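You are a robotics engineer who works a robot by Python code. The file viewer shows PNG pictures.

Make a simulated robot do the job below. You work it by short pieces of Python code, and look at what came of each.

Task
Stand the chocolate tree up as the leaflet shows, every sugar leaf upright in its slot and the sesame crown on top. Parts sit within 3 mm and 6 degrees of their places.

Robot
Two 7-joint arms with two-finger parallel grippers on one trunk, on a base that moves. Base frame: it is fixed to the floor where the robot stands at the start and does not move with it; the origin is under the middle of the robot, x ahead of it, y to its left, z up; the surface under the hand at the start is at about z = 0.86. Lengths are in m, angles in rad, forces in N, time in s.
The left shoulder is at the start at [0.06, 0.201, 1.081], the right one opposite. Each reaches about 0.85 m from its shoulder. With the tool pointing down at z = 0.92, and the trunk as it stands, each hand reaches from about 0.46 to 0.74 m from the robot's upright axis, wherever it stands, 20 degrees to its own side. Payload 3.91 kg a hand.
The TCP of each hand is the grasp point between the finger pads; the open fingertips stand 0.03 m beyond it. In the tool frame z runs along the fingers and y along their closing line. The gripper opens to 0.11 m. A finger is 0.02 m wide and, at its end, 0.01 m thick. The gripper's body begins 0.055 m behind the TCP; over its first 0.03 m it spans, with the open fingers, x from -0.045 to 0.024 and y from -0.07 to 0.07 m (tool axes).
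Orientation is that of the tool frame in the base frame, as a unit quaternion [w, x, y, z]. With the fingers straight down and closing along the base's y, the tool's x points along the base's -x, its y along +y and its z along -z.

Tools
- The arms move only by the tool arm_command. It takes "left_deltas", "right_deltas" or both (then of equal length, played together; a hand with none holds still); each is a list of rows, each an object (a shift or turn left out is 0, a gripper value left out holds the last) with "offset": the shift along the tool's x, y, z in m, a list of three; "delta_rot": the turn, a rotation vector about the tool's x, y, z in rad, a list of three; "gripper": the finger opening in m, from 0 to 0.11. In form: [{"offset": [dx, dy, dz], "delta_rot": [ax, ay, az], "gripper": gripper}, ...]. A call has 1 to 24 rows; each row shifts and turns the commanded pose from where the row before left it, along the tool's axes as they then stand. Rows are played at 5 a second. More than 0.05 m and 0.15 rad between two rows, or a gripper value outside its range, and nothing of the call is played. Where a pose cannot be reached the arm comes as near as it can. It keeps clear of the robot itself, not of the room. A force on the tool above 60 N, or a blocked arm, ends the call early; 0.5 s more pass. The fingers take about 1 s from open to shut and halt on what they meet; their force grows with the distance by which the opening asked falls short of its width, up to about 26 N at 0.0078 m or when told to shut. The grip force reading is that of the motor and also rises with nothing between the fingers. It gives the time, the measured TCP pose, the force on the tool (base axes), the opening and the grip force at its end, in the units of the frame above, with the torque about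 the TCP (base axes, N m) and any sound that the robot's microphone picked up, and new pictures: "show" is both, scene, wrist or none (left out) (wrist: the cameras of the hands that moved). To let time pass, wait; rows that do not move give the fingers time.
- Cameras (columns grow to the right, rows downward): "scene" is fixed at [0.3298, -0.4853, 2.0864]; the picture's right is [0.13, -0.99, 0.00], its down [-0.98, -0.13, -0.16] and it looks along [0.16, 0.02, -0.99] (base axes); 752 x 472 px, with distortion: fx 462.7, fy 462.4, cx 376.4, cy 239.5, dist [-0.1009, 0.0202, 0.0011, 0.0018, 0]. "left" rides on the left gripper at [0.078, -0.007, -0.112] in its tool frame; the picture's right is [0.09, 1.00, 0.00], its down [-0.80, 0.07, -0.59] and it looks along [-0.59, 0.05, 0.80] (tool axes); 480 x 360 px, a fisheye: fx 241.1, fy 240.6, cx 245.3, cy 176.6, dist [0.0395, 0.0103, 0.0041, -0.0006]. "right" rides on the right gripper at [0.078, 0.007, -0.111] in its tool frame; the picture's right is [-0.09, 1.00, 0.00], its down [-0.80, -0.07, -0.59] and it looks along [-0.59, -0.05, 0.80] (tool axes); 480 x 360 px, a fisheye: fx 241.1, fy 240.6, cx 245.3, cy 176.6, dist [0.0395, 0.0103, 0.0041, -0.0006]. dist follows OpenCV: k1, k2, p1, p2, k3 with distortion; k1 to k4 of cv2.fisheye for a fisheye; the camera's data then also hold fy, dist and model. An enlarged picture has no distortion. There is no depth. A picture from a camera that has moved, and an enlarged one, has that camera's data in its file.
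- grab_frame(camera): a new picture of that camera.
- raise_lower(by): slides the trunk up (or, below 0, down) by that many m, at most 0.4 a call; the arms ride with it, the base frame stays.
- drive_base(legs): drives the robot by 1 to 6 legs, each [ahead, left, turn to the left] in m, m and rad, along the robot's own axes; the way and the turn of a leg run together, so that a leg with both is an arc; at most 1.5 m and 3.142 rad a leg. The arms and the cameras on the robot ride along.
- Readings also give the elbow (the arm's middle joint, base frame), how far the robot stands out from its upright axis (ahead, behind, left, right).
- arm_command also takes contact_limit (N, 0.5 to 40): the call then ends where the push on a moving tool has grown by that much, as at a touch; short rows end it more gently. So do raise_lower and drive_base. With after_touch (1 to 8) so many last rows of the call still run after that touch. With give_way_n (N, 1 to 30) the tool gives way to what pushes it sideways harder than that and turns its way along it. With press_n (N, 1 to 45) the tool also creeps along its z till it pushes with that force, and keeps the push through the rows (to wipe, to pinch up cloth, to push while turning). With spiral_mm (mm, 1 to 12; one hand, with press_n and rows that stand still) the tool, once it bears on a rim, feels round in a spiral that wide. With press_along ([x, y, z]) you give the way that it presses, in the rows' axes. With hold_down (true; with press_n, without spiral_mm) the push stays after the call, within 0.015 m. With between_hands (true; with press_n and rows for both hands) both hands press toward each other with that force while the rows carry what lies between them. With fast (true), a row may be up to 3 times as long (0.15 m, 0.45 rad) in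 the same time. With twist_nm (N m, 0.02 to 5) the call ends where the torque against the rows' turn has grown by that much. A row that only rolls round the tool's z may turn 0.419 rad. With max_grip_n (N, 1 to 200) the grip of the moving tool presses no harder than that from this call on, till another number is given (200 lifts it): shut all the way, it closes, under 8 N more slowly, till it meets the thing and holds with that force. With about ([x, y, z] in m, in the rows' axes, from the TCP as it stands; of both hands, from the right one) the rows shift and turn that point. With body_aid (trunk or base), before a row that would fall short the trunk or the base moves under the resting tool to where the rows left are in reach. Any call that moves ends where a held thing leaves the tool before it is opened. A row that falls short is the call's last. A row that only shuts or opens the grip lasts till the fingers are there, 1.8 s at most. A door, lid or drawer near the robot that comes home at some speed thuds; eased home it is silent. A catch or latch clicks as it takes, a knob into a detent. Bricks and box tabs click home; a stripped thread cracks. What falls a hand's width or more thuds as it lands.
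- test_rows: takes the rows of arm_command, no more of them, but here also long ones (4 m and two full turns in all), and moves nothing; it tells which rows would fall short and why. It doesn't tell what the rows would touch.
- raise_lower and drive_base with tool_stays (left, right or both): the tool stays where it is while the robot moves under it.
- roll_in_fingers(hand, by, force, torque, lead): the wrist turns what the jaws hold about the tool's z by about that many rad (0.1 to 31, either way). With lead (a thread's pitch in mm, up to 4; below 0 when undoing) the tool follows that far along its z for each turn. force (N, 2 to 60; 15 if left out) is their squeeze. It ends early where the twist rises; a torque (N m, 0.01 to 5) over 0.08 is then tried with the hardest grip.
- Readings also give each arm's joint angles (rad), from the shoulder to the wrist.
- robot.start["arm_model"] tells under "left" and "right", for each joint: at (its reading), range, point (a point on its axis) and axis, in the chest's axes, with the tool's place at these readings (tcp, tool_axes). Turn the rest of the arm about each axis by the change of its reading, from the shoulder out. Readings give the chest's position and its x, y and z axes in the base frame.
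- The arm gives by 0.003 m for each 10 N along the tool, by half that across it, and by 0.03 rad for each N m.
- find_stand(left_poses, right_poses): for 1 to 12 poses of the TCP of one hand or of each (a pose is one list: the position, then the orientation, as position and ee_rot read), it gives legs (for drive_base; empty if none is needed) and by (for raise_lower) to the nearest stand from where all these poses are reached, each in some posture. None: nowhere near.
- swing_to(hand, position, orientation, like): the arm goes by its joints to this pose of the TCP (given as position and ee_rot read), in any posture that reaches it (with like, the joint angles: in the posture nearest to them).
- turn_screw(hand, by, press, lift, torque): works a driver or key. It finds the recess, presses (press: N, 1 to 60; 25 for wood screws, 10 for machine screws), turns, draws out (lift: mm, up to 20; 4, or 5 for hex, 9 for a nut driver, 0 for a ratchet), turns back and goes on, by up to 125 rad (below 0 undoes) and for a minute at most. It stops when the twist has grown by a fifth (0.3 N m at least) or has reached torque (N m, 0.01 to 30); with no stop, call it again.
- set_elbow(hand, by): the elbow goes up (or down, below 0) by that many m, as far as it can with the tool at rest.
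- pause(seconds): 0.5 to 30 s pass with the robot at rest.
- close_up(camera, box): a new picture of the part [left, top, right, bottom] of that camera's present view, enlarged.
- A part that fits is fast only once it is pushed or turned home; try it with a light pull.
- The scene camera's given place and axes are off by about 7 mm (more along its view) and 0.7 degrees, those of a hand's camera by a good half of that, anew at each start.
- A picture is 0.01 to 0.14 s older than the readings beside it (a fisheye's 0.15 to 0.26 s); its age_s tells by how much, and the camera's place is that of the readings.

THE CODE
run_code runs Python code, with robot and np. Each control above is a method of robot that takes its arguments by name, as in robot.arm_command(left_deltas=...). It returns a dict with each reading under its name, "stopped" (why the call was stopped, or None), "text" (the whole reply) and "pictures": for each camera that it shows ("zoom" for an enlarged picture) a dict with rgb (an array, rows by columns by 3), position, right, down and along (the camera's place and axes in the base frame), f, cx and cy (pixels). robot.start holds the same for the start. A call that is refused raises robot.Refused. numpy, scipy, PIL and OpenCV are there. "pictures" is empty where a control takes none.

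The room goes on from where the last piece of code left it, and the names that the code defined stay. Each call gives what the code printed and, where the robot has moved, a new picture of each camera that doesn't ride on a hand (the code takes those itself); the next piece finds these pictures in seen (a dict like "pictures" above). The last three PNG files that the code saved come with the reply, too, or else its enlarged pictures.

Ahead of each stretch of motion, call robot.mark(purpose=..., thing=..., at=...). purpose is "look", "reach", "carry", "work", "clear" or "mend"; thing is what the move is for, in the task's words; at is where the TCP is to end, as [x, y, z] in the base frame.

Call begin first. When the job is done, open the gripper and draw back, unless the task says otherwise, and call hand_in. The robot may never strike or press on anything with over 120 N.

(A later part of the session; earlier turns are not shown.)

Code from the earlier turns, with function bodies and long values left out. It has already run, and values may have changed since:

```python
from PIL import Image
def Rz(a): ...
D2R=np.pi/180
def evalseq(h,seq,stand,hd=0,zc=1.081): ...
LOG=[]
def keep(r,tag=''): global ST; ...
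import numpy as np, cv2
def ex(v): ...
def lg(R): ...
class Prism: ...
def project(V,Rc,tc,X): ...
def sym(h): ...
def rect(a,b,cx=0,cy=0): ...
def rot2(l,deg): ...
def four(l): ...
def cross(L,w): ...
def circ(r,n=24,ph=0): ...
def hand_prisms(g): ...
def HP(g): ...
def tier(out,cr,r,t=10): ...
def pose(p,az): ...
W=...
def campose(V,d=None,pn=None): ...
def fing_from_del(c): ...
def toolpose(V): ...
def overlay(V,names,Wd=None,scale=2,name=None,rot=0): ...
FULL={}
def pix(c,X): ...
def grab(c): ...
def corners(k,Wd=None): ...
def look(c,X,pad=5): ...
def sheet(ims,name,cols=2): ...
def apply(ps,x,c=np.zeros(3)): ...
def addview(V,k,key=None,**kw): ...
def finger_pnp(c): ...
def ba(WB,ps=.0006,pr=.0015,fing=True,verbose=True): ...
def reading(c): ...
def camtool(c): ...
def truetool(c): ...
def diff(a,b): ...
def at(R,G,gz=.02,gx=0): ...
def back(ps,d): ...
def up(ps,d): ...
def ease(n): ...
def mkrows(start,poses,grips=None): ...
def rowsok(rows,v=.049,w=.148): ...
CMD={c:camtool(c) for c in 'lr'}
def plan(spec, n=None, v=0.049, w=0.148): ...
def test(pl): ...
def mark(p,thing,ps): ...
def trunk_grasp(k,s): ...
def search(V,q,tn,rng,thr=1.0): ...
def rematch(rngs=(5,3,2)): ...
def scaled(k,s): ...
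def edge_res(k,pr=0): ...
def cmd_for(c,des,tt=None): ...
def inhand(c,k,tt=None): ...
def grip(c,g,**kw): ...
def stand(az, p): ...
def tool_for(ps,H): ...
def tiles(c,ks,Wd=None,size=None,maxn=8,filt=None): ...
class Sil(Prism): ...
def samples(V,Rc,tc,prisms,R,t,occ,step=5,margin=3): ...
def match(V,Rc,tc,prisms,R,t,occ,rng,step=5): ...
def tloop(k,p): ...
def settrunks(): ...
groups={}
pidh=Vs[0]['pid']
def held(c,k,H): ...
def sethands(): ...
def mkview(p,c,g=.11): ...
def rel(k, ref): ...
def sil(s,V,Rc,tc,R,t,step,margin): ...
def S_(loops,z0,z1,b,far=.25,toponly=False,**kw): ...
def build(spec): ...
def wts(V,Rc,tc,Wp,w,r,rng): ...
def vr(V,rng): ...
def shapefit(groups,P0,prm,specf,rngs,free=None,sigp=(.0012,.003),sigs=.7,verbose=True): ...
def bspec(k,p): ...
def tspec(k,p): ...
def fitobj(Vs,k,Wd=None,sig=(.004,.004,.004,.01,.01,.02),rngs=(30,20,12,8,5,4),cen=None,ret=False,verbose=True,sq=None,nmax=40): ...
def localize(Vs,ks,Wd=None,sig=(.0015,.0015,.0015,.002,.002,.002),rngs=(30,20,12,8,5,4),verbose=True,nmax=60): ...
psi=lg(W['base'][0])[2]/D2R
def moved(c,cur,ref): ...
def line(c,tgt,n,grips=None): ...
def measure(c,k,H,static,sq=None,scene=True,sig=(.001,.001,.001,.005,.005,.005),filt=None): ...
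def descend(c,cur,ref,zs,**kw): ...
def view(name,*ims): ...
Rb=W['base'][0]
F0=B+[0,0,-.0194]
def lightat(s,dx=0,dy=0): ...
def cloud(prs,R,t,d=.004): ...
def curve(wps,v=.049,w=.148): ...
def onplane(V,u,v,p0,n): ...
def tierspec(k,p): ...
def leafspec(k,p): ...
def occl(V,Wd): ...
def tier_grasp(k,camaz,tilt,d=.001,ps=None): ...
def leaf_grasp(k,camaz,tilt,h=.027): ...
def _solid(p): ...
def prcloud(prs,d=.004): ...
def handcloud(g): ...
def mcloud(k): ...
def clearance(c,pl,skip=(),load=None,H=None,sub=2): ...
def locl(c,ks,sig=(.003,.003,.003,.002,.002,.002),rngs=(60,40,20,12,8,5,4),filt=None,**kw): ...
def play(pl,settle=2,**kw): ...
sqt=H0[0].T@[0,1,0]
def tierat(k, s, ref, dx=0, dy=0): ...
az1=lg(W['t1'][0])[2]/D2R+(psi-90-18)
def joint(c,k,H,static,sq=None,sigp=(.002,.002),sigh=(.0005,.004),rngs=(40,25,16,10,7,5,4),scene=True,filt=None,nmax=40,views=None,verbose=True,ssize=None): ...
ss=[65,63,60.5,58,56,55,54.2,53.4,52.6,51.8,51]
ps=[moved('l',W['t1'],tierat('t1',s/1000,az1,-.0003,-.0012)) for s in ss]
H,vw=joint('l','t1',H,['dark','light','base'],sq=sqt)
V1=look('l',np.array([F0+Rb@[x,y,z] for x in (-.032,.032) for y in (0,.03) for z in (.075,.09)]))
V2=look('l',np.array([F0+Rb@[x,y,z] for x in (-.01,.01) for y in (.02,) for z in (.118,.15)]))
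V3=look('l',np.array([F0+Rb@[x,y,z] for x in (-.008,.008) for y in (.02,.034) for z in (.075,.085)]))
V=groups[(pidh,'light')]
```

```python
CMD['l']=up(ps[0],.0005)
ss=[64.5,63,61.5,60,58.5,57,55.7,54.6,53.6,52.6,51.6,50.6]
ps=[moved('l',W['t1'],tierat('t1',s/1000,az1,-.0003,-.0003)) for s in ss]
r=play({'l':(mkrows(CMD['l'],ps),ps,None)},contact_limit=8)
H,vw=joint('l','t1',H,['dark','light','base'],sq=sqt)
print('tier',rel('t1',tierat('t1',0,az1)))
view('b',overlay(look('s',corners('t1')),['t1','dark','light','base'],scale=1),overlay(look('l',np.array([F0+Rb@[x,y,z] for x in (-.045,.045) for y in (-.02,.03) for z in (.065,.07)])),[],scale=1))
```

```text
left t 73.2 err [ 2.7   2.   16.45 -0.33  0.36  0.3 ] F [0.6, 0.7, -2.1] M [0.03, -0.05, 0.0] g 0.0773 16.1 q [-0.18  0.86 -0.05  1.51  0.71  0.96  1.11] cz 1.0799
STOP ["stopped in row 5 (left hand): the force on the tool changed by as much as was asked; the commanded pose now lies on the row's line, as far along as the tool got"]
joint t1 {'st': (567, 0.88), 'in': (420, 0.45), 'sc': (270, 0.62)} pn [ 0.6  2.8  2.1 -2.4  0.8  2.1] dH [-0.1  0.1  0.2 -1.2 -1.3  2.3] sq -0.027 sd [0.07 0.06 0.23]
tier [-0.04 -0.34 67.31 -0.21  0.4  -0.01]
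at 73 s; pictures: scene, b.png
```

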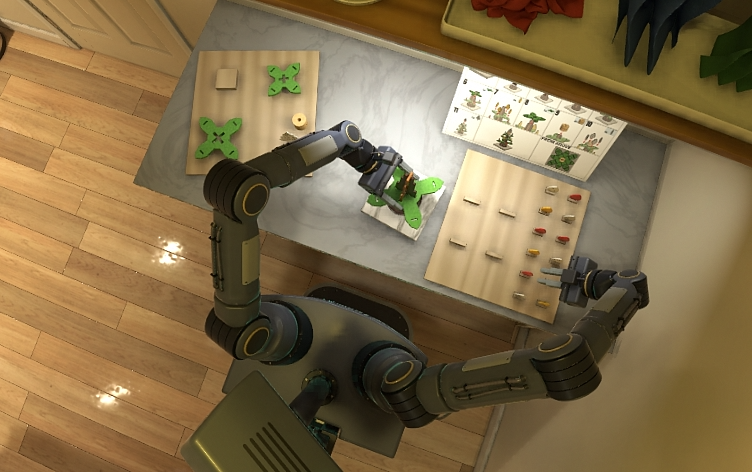

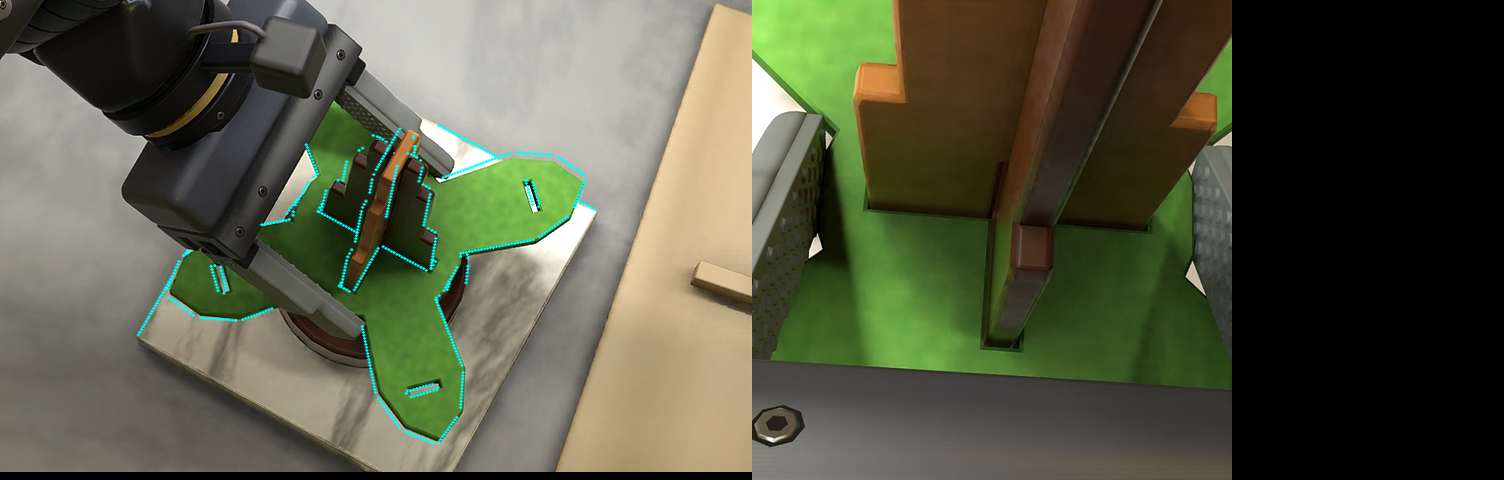

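```python
grab('s'); grab('l')
Vs=tiles('s',['dark','light'])
for k in ['dark','light']: W[k]=fitobj(Vs,k,sig=(.0005,.0005,.0005,.01,.01,.005),cen=np.zeros(3),rngs=(20,12,8,5,4))
print(rel('dark',stand(180+psi,F0)),rel('light',lightat(0)))
V=look('s',np.array([F0+Rb@[x,y,z] for x in (-.04,.05) for y in (-.04,.09) for z in (.066,.22)])); overlay(V,[],name='a')
Vl=[look('l',np.array([F0+Rb@[x0+x,y0+y,.077] for x in (-.008,.008) for y in (-.008,.008)])) for x0,y0 in [(.03,0),(-.03,0),(0,.03)]]
view('b',*[overlay(v,[],scale=1) for v in Vl])
Rc,tc=campose(Vl[0]); print('cam',Rb.T@(tc-F0)*1e3)
Vr=look('r',np.array([F0+Rb@[x,y,z] for x in (-.03,.03) for y in (-.04,.04) for z in (.0,.1)])); overlay(Vr,[],name='c',rot=2,scale=1)
```

```text
dark {'s': (66, 0.68)} d [-0.13 -0.5  -0.01] [ 0.24 -0.26  0.19] sd [0.23 0.19 0.48] [0.07 0.07 0.18] 
light {'s': (48, 0.09)} d [-0.06 -0.01 -0.03] [ 0.87 -0.12  0.13] sd [0.47 0.2  0.5 ] [0.06 0.18 0.18] 
[-0.2  -0.89 -0.03  0.3  -0.19  0.56] [-0.14 -0.22 -0.03  1.02 -0.03  0.14]
cam [ 10.1404  49.6214 217.2149]
at 73 s; pictures: a.png, b.png, c.png
```

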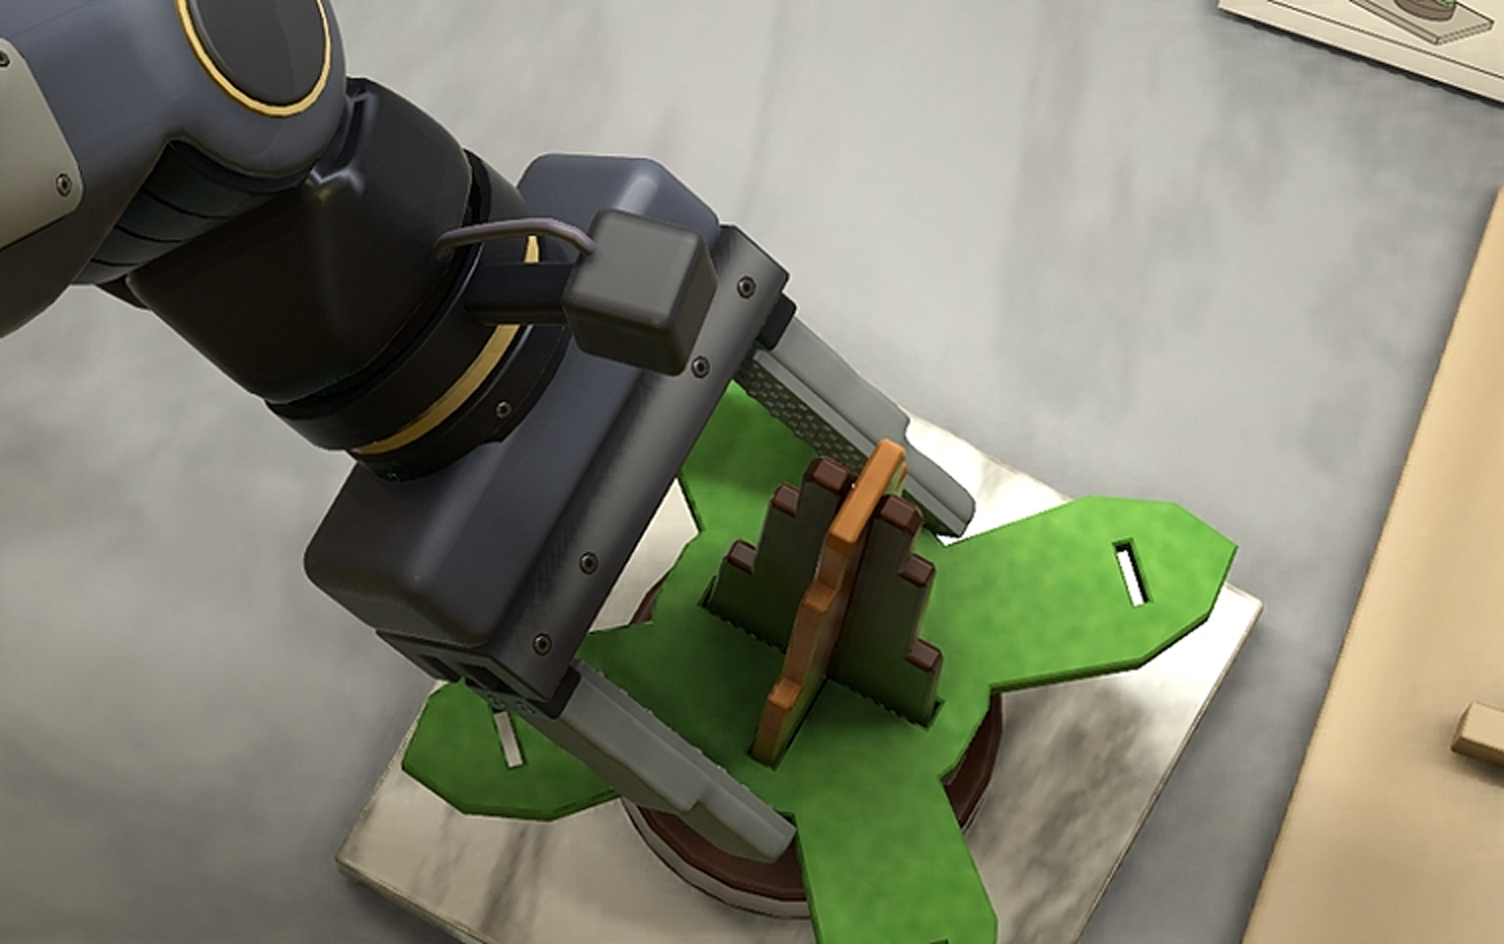

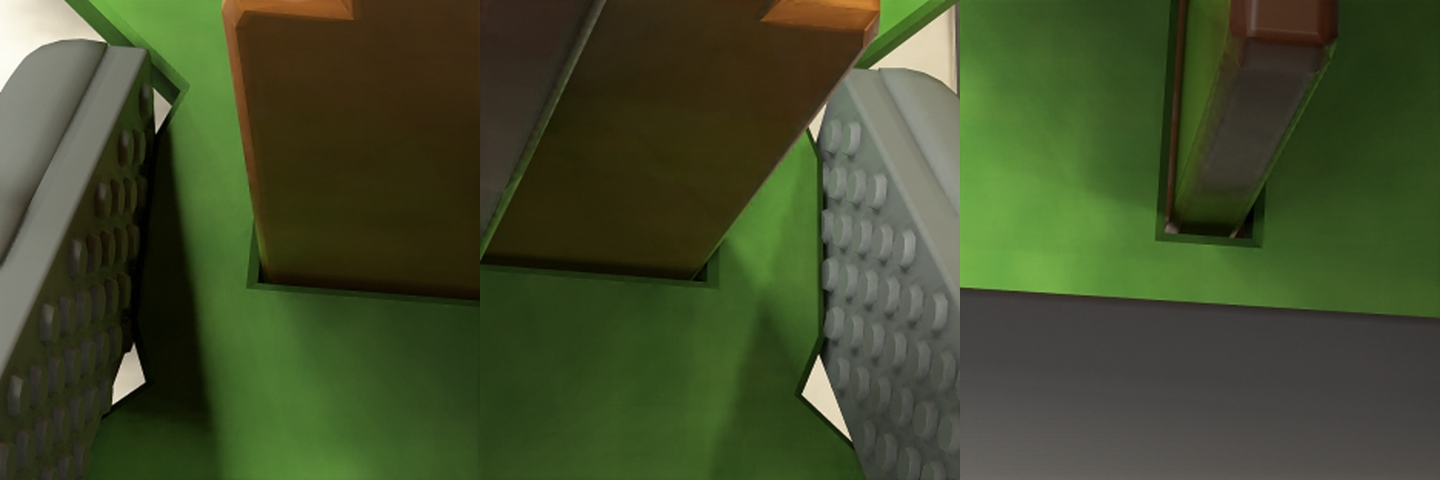

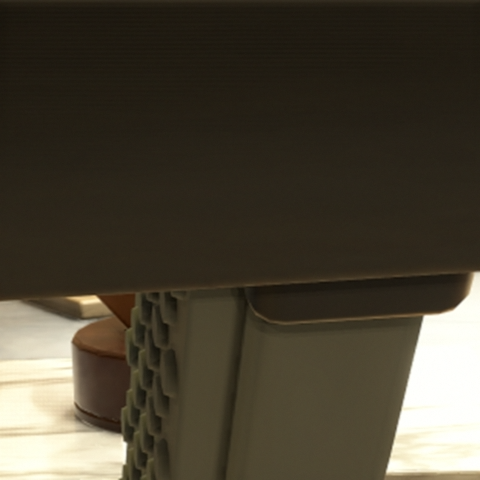

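```python
Ww=dict(W)
H,vw=joint('l','t1',H,['base'],sq=sqt); print('tier',rel('t1',tierat('t1',0,az1)))
Vl=tiles('l',['dark','light'],maxn=10)
for it in range(2):
    for k in ['dark','light']: W[k]=fitobj(Vl+Vs,k,sig=(.001,.001,.001,.01,.01,.01),cen=np.zeros(3),rngs=(30,20,12,8,5,4))
print(rel('dark',stand(180+psi,F0)),rel('light',lightat(0)))
T=W['t1']; Rt_=T[0]@Rz(-(lg(T[0])[2]-psi*D2R))
for k in ['dark','light']:
    for s in (.067,.077): print(k,s,Rt_.T@(W[k][1]+W[k][0]@[s,0,0]-T[1])*1e3)
sheet([overlay(V,['t1','dark','light'],scale=1) for V in Vl],'a',4)
```

```text
joint t1 {'st': (50, 0.13), 'in': (424, 0.54), 'sc': (322, 0.64)} pn [-0.   1.5  0.7 -0.2 -1.5  1.8] dH [-0.   0.   0.  -0.5 -0.7  0.4] sq -0.026 sd [0.28 0.08 1.07]
tier [-0.19 -1.4  65.8  -0.03  0.3  -0.06]
dark {'l': (242, 0.24), 's': (77, 0.43)} d [-0.64  0.11  0.74] [ 0.43  0.17 -0.08] sd [0.2  0.16 0.18] [0.06 0.06 0.2 ] 
light {'l': (477, 1.16), 's': (51, 0.37)} d [-0.38  0.58  1.63] [0.17 0.02 0.41] sd [0.14 0.16 0.11] [0.05 0.06 0.15] 
dark {'l': (248, 0.21), 's': (76, 0.36)} d [-0.14  0.08  0.83] [ 0.05  0.   -0.35] sd [0.21 0.16 0.16] [0.06 0.06 0.2 ] 
light {'l': (474, 1.01), 's': (49, 0.54)} d [0.13 0.35 0.  ] [ 0.09 -0.05  0.42] sd [0.14 0.19 0.11] [0.06 0.06 0.21] 
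[-0.99 -0.84  1.54  0.75  0.06  0.13] [-0.54  0.65  1.6   1.28 -0.02  0.97]
dark 0.067 [-0.6897 -0.303  -7.2705]
dark 0.077 [-0.7312 -0.4382  2.7285]
light 0.067 [-0.3164  0.5604 -7.2204]
light 0.077 [-0.3695  0.3319  2.7769]
at 73 s; pictures: a.png
```

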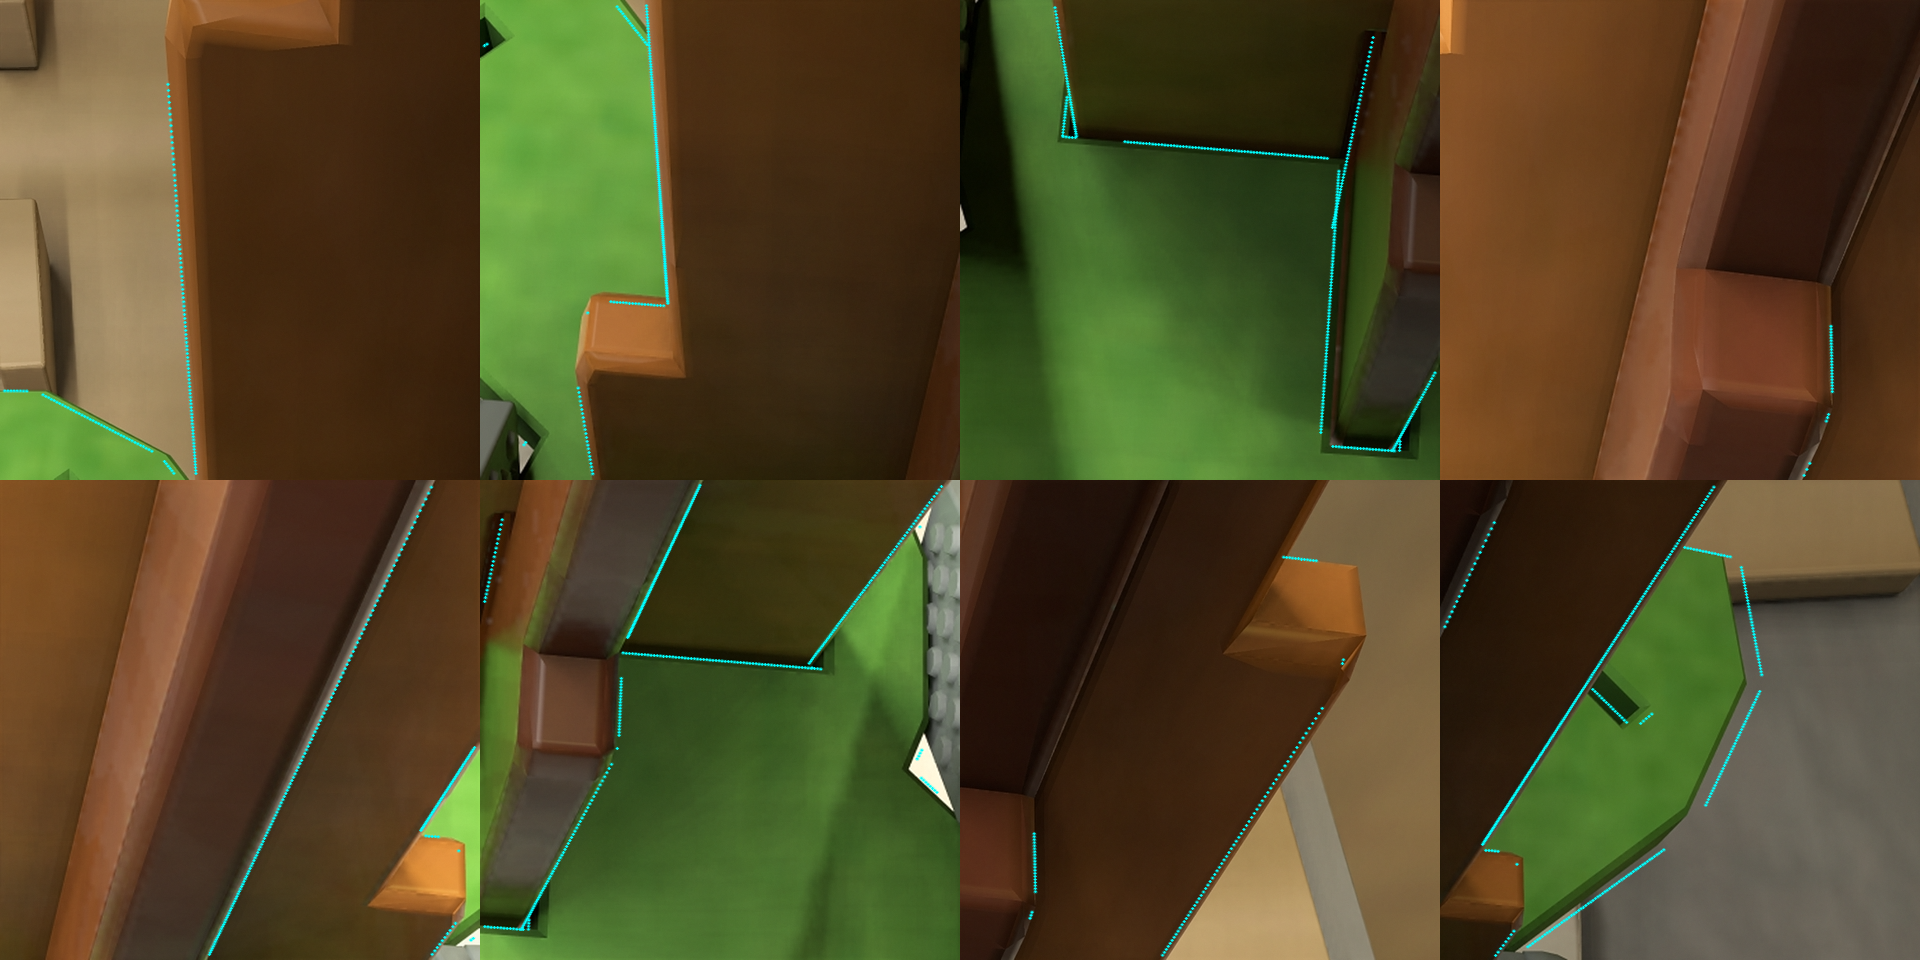

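```python
r=keep(robot.pause(seconds=1.0)); print(r['text'])
view('a',overlay(look('l',np.array([F0+Rb@[x,y,z] for x in (-.045,.045) for y in (-.02,.03) for z in (.065,.07)])),[],scale=1))
```

```text
time_s: 74.2
left_position: [0.6206, -0.499, 0.9684]
left_ee_rot: [-0.353, -0.508, 0.75, -0.235]
left_ft_force: [-0.9, -0.2, -2.4]
left_mean force: [0.4, 0.29, -2.2]
left_moment: [-0.01, -0.01, 0.02]
left_grip_width: 0.0773
left_grasp_force: 15.6
left_joint angles: [-0.18, 0.864, -0.047, 1.51, 0.712, 0.963, 1.11]
left_elbow: [0.4919, -0.2067, 1.3022]
right_position: [0.4453, -0.8926, 0.956]
right_ee_rot: [0.233, -0.598, 0.743, 0.189]
right_ft_force: [-0.8, 0.3, 0.3]
right_mean force: [-0.34, 0.06, -0.03]
right_moment: [0.02, 0.01, 0.02]
right_grip_width: 0.0158
right_grasp_force: 0.1
right_joint angles: [0.614, 0.611, -0.19, 1.337, 0.291, 1.4, -2.436]
right_elbow: [0.2598, -0.8027, 1.3026]
trunk travel left (down, up): [-0.525, 0.065]
robot x, y, heading: [0.1323, -0.3647, -0.223]
stands out: [0.585, 0.287, 0.296, 0.627]
chest position: [0.1357, -0.3668, 1.08]
chest axes: [[0.9754, -0.2203, -0.0023], [0.2203, 0.9754, 0.001], [0.0021, -0.0015, 1.0]]
at 74 s; pictures: scene, a.png
```

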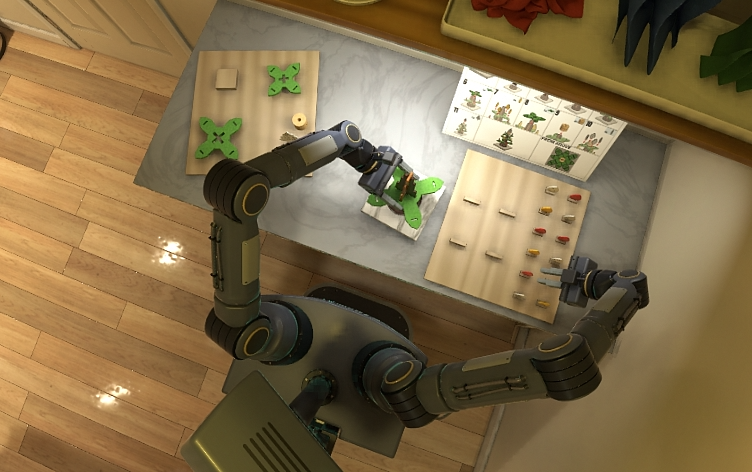

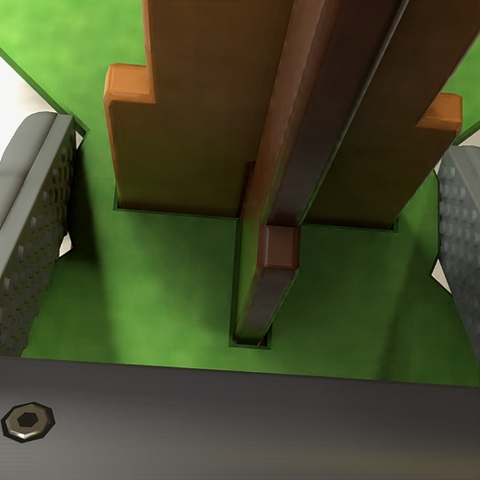

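```python
cur=W['t1']; ss=[64.3,62.8,61.3,59.8,58.3,56.8,55.3,53.8,52.5,51.2,50,48.8,47.6,46.4]
ps=[moved('l',cur,tierat('t1',s/1000,az1,-.0005,-.0008)) for s in ss]
r=play({'l':(mkrows(CMD['l'],ps),ps,None)},contact_limit=16)
W['dark']=stand(180+psi,F0); W['light']=lightat(0)
H,vw=joint('l','t1',H,['base'],sq=sqt); print('tier',rel('t1',tierat('t1',0,az1)))
view('b',overlay(look('s',corners('t1')),['t1','dark','light','base'],scale=1),overlay(look('l',np.array([F0+Rb@[x,y,z] for x in (-.045,.045) for y in (-.02,.03) for z in (.065,.07)])),[],scale=1))
```

```text
left t 77.2 err [ 0.85  0.43 10.61 -0.48 -0.12 -0.25] F [-0.3, -0.9, -1.1] M [-0.04, -0.01, 0.0] g 0.0773 15.5 q [-0.17  0.88 -0.04  1.51  0.72  0.95  1.08] cz 1.0799
STOP ["stopped in row 13 (left hand): the force on the tool changed by as much as was asked; the commanded pose now lies on the row's line, as far along as the tool got"]
joint t1 {'st': (73, 0.22), 'in': (313, 0.63), 'sc': (279, 0.55)} pn [ 0.1  0.6  1.8 -1.  -4.4  2.4] dH [-0.2  0.   0.2  1.   0.5  3.1] sq -0.025 sd [0.11 0.07 0.28]
tier [ 0.97 -1.22 57.89 -0.49 -0.54 -0.28]
at 77 s; pictures: scene, b.png
```

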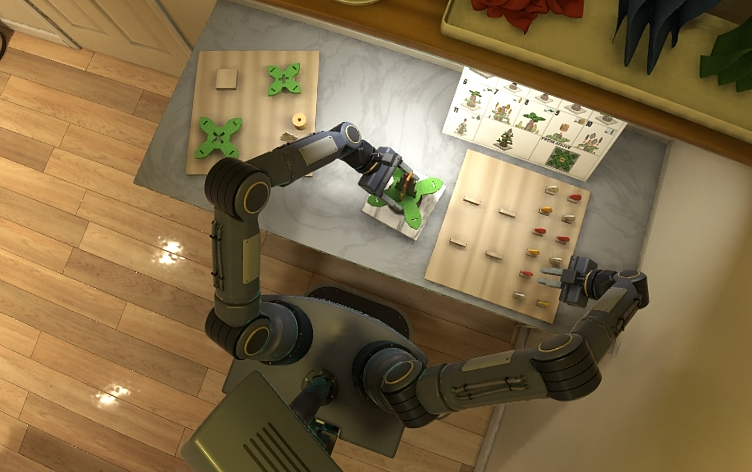

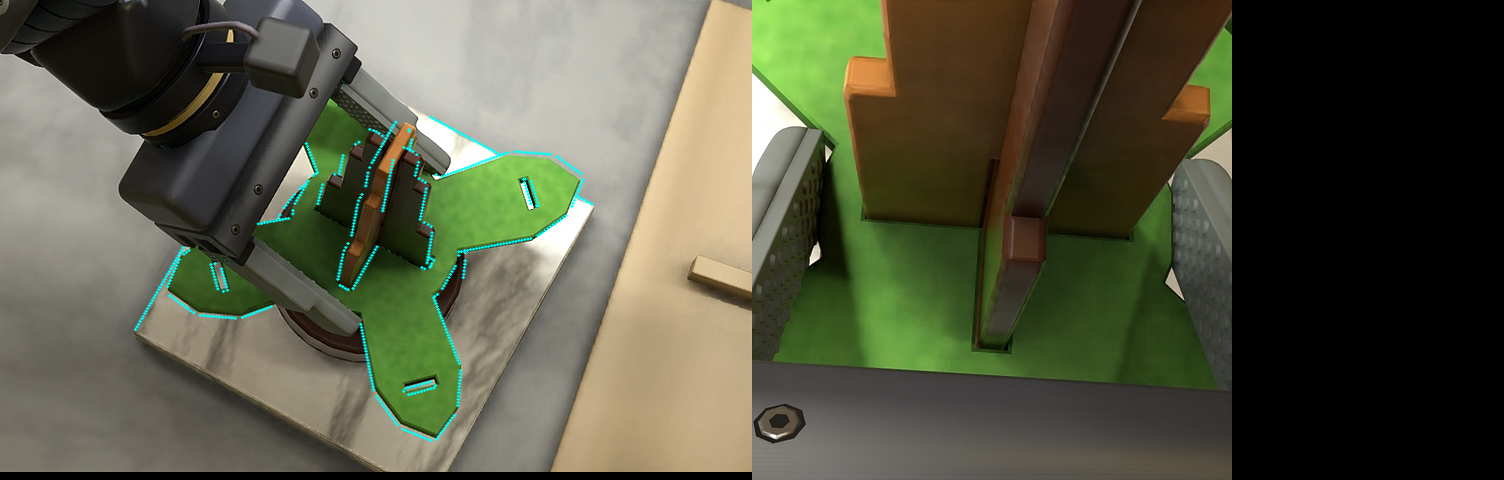

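```python
def trunkrel(c,k):
    Vl=tiles(c,['dark','light'],maxn=10); Vs=tiles('s',['dark','light'])
    for it in range(2):
        for j in ['dark','light']: W[j]=fitobj(Vl+Vs,j,sig=(.001,.001,.002,.01,.01,.005),cen=np.zeros(3),rngs=(40,30,20,12,8,5,4),verbose=it==1)
    print(rel('dark',stand(180+psi,F0)),rel('light',lightat(0)))
    T=W[k]
    for j in ['dark','light']: print(j,'underside of',k,'in trunk frame',(W[j][0].T@(T[1]+T[0]@[0,0,-.01]-W[j][1])*1e3).round(2))
    return Vl
Vl=trunkrel('l','t1')
sheet([overlay(V,['t1','dark','light'],scale=1) for V in Vl],'a',4)
```

```text
dark {'l': (284, 0.33), 's': (76, 0.33)} d [-0.02  0.09  0.99] [ 0.05 -0.04 -0.27] sd [0.2  0.15 0.14] [0.06 0.06 0.18] 
light {'l': (520, 0.96), 's': (51, 0.19)} d [0.08 0.11 0.16] [ 0.03 -0.03  0.16] sd [0.13 0.15 0.26] [0.05 0.05 0.15] 
[ 0.21 -0.53  1.44  0.59 -0.05 -0.36] [ 1.17  0.87  1.75  1.1  -0.32  0.49]
dark underside of t1 in trunk frame [56.46 -0.19 -0.9 ]
light underside of t1 in trunk frame [56.18 -0.2   1.1 ]
at 77 s; pictures: a.png
```

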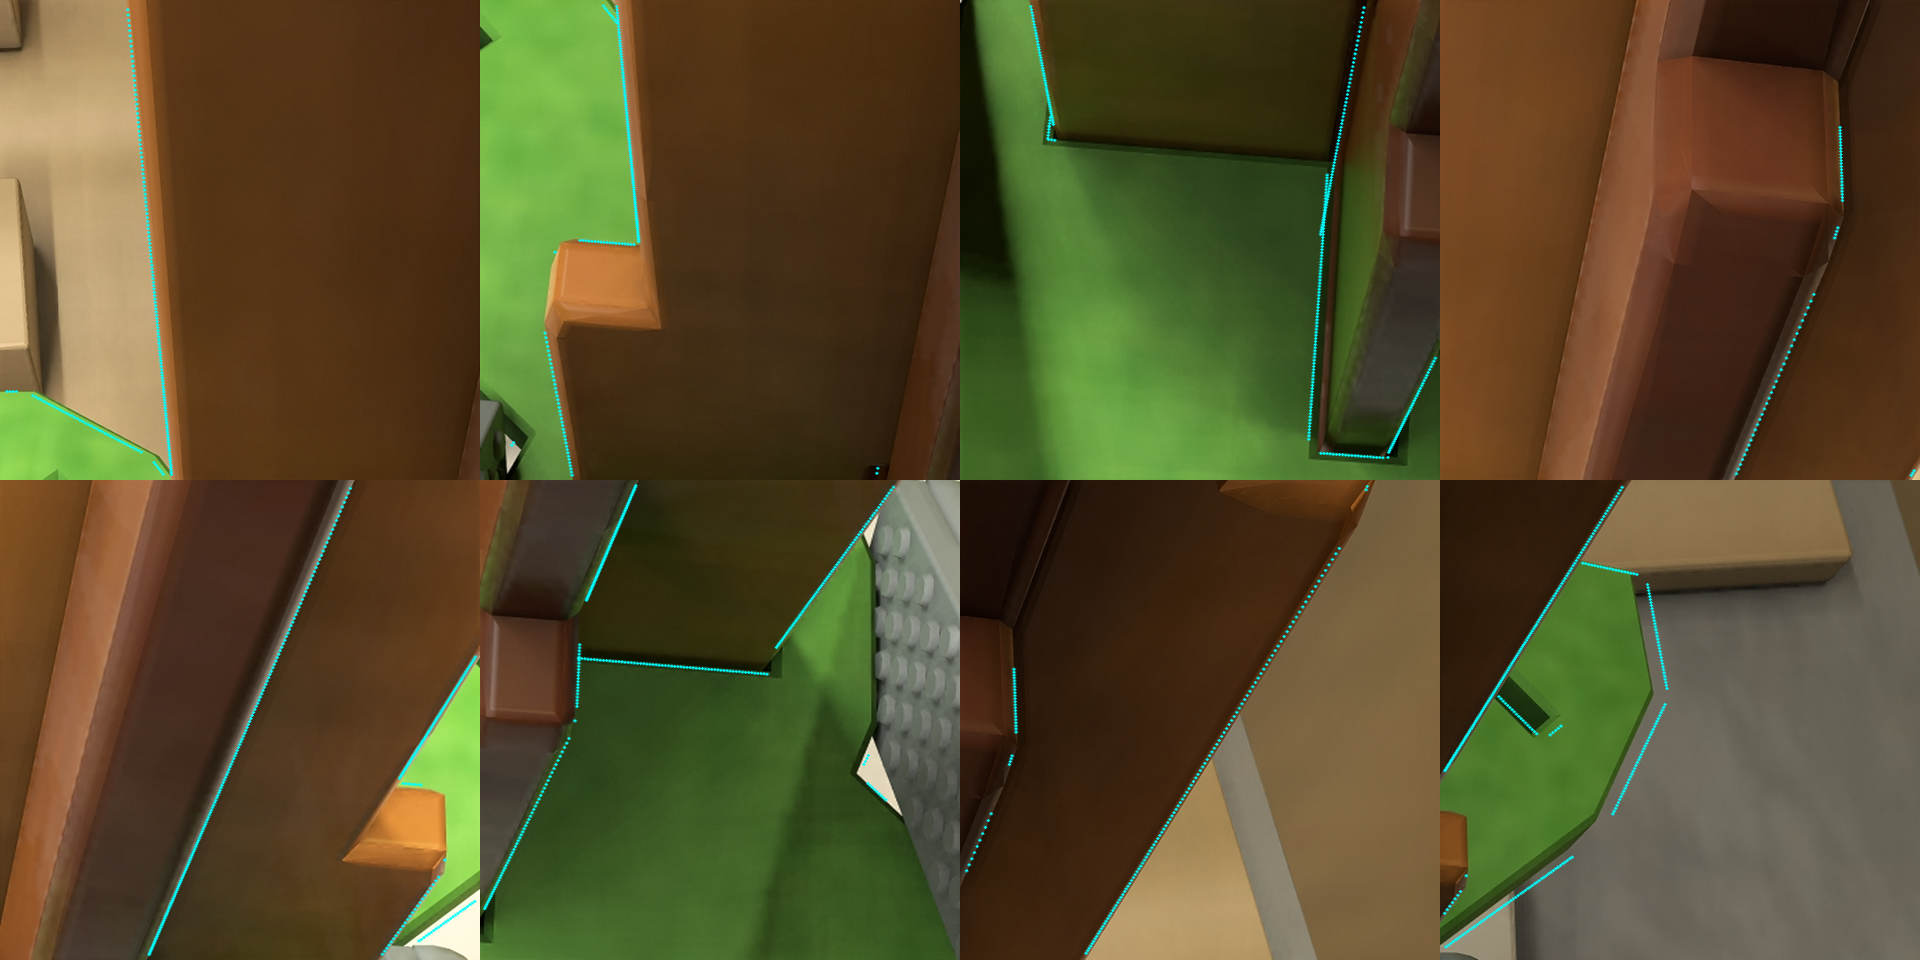

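```python
CMD['l']=ps[4]
grip('l',.086); keep(robot.pause(seconds=.5)); grab('l'); grab('s'); sethands()
W['dark']=stand(180+psi,F0); W['light']=lightat(0); W['t1']=tierat('t1',.056,az1)
Vs=tiles('s',['dark','light'])
for j in ['dark','light']: W[j]=fitobj(Vs,j,sig=(.001,.001,.0003,.01,.01,.005),cen=np.zeros(3),rngs=(20,12,8,5,4))
print(rel('dark',stand(180+psi,F0)),rel('light',lightat(0)))
Vt=tiles('s',['t1']); W['t1']=fitobj(Vt,'t1',sig=(.001,.001,.002,.01,.01,.01),rngs=(20,12,8,5,4)); print(rel('t1',tierat('t1',0,az1)))
Vl=locl('l',['dark','light','base'],maxn=10)
Vw=tiles('l',['t1']); W['t1']=fitobj(Vt+Vw,'t1',sig=(.001,.001,.002,.01,.01,.01),rngs=(20,12,8,5,4)); print(rel('t1',tierat('t1',0,az1)))
gt=tier_grasp('t1',psi-90,-50,d=-.0012); print('off',diff(truetool('l'),gt))
view('b',overlay(look('s',corners('t1')),['t1','dark','light','base'],scale=1),overlay(look('l',np.array([F0+Rb@[x,y,z] for x in (-.055,.055) for y in (-.04,.03) for z in (.065,.07)])),['t1','dark','light'],scale=2))
```

```text
grip 78.0 0.0863 0.1 [-0.3, -0.4, 0.2] None
dark {'s': (76, 0.5)} d [-0.74  0.14 -0.02] [ 0.22  0.11 -0.07] sd [0.37 0.16 0.3 ] [0.06 0.11 0.2 ] 
light {'s': (47, 0.1)} d [ 0.12  0.06 -0.01] [-0.03 -0.    0.19] sd [0.75 0.21 0.3 ] [0.06 0.24 0.19] 
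[-0.75  0.01 -0.02  0.19  0.15 -0.07] [ 0.1   0.08 -0.01 -0.03 -0.01  0.19]
t1 {'s': (315, 0.52)} d [-0.03  0.46 -0.29] [0.24 0.15 0.07] sd [0.26 0.07 1.03] [0.41 0.35 0.07] 
[-0.1   0.43 55.71  0.21  0.19  0.07]
loc l n 698 med 0.67 pn [ 0.07  1.56  1.3  -1.06  0.98  3.28] sd [0.07 0.11 0.18 1.39 0.7  1.31]
t1 {'s': (313, 0.48), 'l': (528, 0.54)} d [-0.01  0.01 -0.14] [ 0.51 -0.31  0.11] sd [0.05 0.05 0.13] [0.12 0.1  0.04] 
[-0.13  0.39 55.57  0.77 -0.03  0.19]
off [-0.9  -1.23 -0.89 -0.06 -0.3   0.12]
at 78 s; pictures: scene, b.png
```

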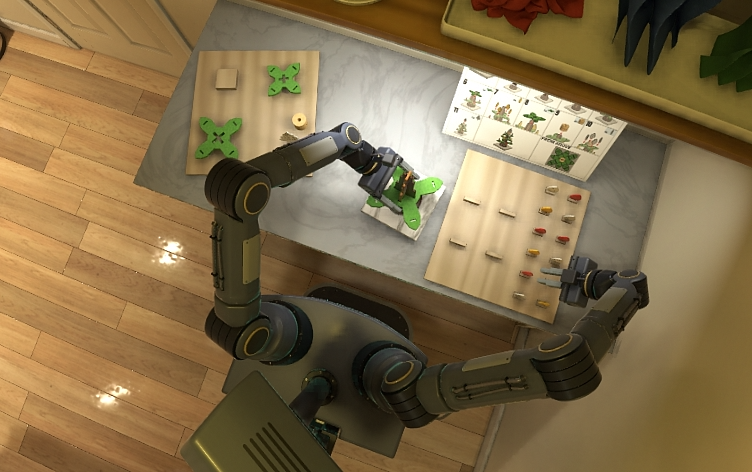

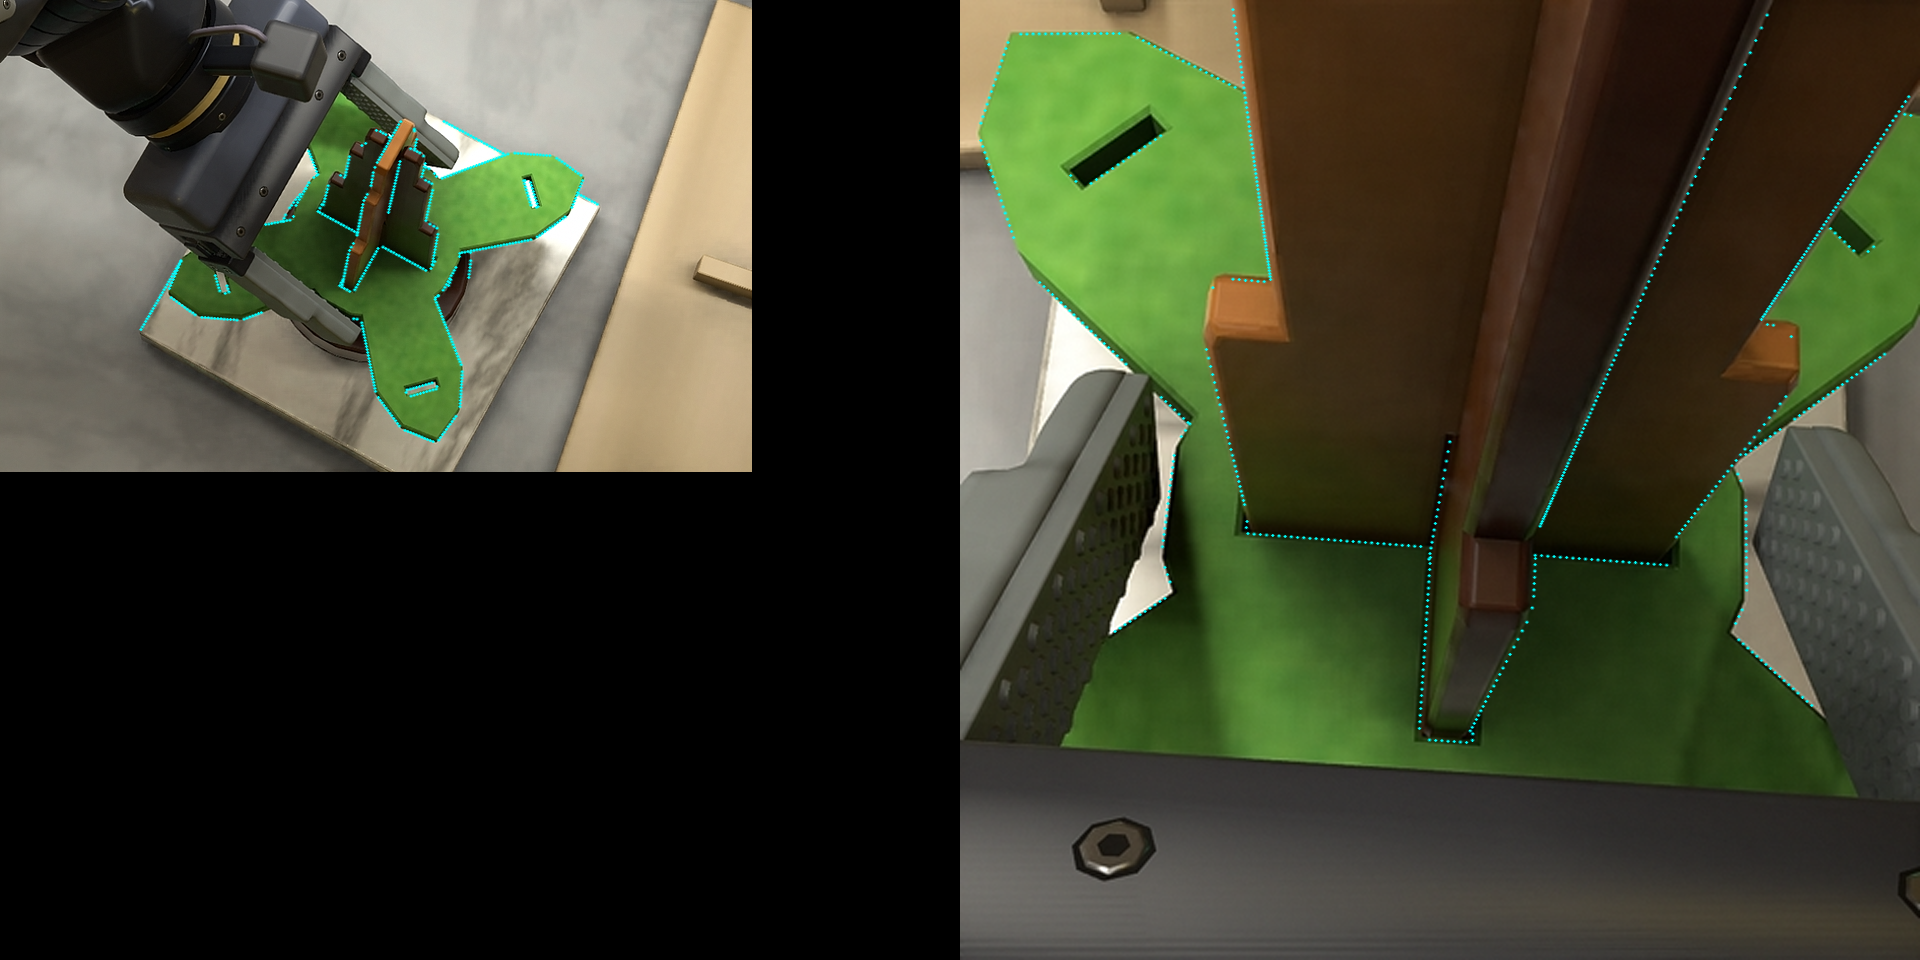

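```python
gt=tier_grasp('t1',psi-90,-50,d=-.0012,ps=tierat('t1',.0556,az1,0,.0003))
mark('work','large tier',up(gt,-.002))
r=play(line('l',cmd_for('l',gt),1),settle=0)
grip('l',0,max_grip_n=26)
p0=CMD['l']; ps=[[p0[0],p0[1]+Rb@[0,-.0001*i,-.0011*i]] for i in range(1,12)]
r=play({'l':(mkrows(CMD['l'],ps),ps,None)},contact_limit=18)
CMD['l']=ps[1]
H=inhand('l','t1') if False else [gt[0].T@W['t1'][0],gt[0].T@(W['t1'][1]-gt[1])]
H,vw=joint('l','t1',H,['base'],sq=sqt,sigh=(.0015,.01)); print('tier',rel('t1',tierat('t1',0,az1)),H[1])
Vl=trunkrel('l','t1')
view('b',overlay(look('s',corners('t1')),['t1','dark','light','base'],scale=1),overlay(look('l',np.array([F0+Rb@[x,y,z] for x in (-.055,.055) for y in (-.04,.03) for z in (.065,.07)])),['t1','dark','light'],scale=2))
```

```text
left t 79.5 err [-0.15  1.2  -1.83  0.21 -0.31 -0.27] F [1.2, 0.8, 0.0] M [-0.03, -0.02, -0.02] g 0.0863 0.0 q [-0.17  0.88 -0.04  1.5   0.71  0.96  1.09] cz 1.08
grip 80.8 0.0776 24.1 [-0.1, -0.5, 0.6] None
left t 83.2 err [-0.23  0.56  9.92 -0.18 -0.2  -0.22] F [0.3, 1.4, -0.3] M [0.03, -0.03, -0.03] g 0.0776 24.5 q [-0.17  0.88 -0.04  1.5   0.71  0.96  1.09] cz 1.0798
STOP ["stopped in row 10 (left hand): the force on the tool changed by as much as was asked; the commanded pose now lies on the row's line, as far along as the tool got"]
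joint t1 {'st': (43, 0.08), 'in': (359, 0.53), 'sc': (282, 0.49)} pn [ 0.9  0.8  2.2 -0.7 -2.5 -0.9] dH [ 0.1  0.1 -0.   4.7 -6.5  3.4] sq -0.024 sd [0.29 0.08 1.1 ]
tier [ 0.43 -0.82 56.11  0.7  -0.4  -0.02] [-0.0041  0.0003  0.0232]
dark {'l': (278, 0.93), 's': (60, 0.59)} d [-0.27 -0.25  0.18] [-0.19  0.1  -0.43] sd [0.19 0.14 0.14] [0.06 0.06 0.17] 
light {'l': (505, 1.11), 's': (46, 0.19)} d [ 0.03 -0.11 -0.04] [-0.03 -0.02 -0.05] sd [0.14 0.18 0.27] [0.06 0.06 0.17] 
[ 0.07 -0.37  1.72  0.29 -0.07 -0.78] [ 0.48 -1.41  1.03  0.26 -0.12  0.07]
dark underside of t1 in trunk frame [54.39 -0.04 -0.5 ]
light underside of t1 in trunk frame [55.08 -0.13 -0.96]
at 83 s; pictures: scene, b.png
```

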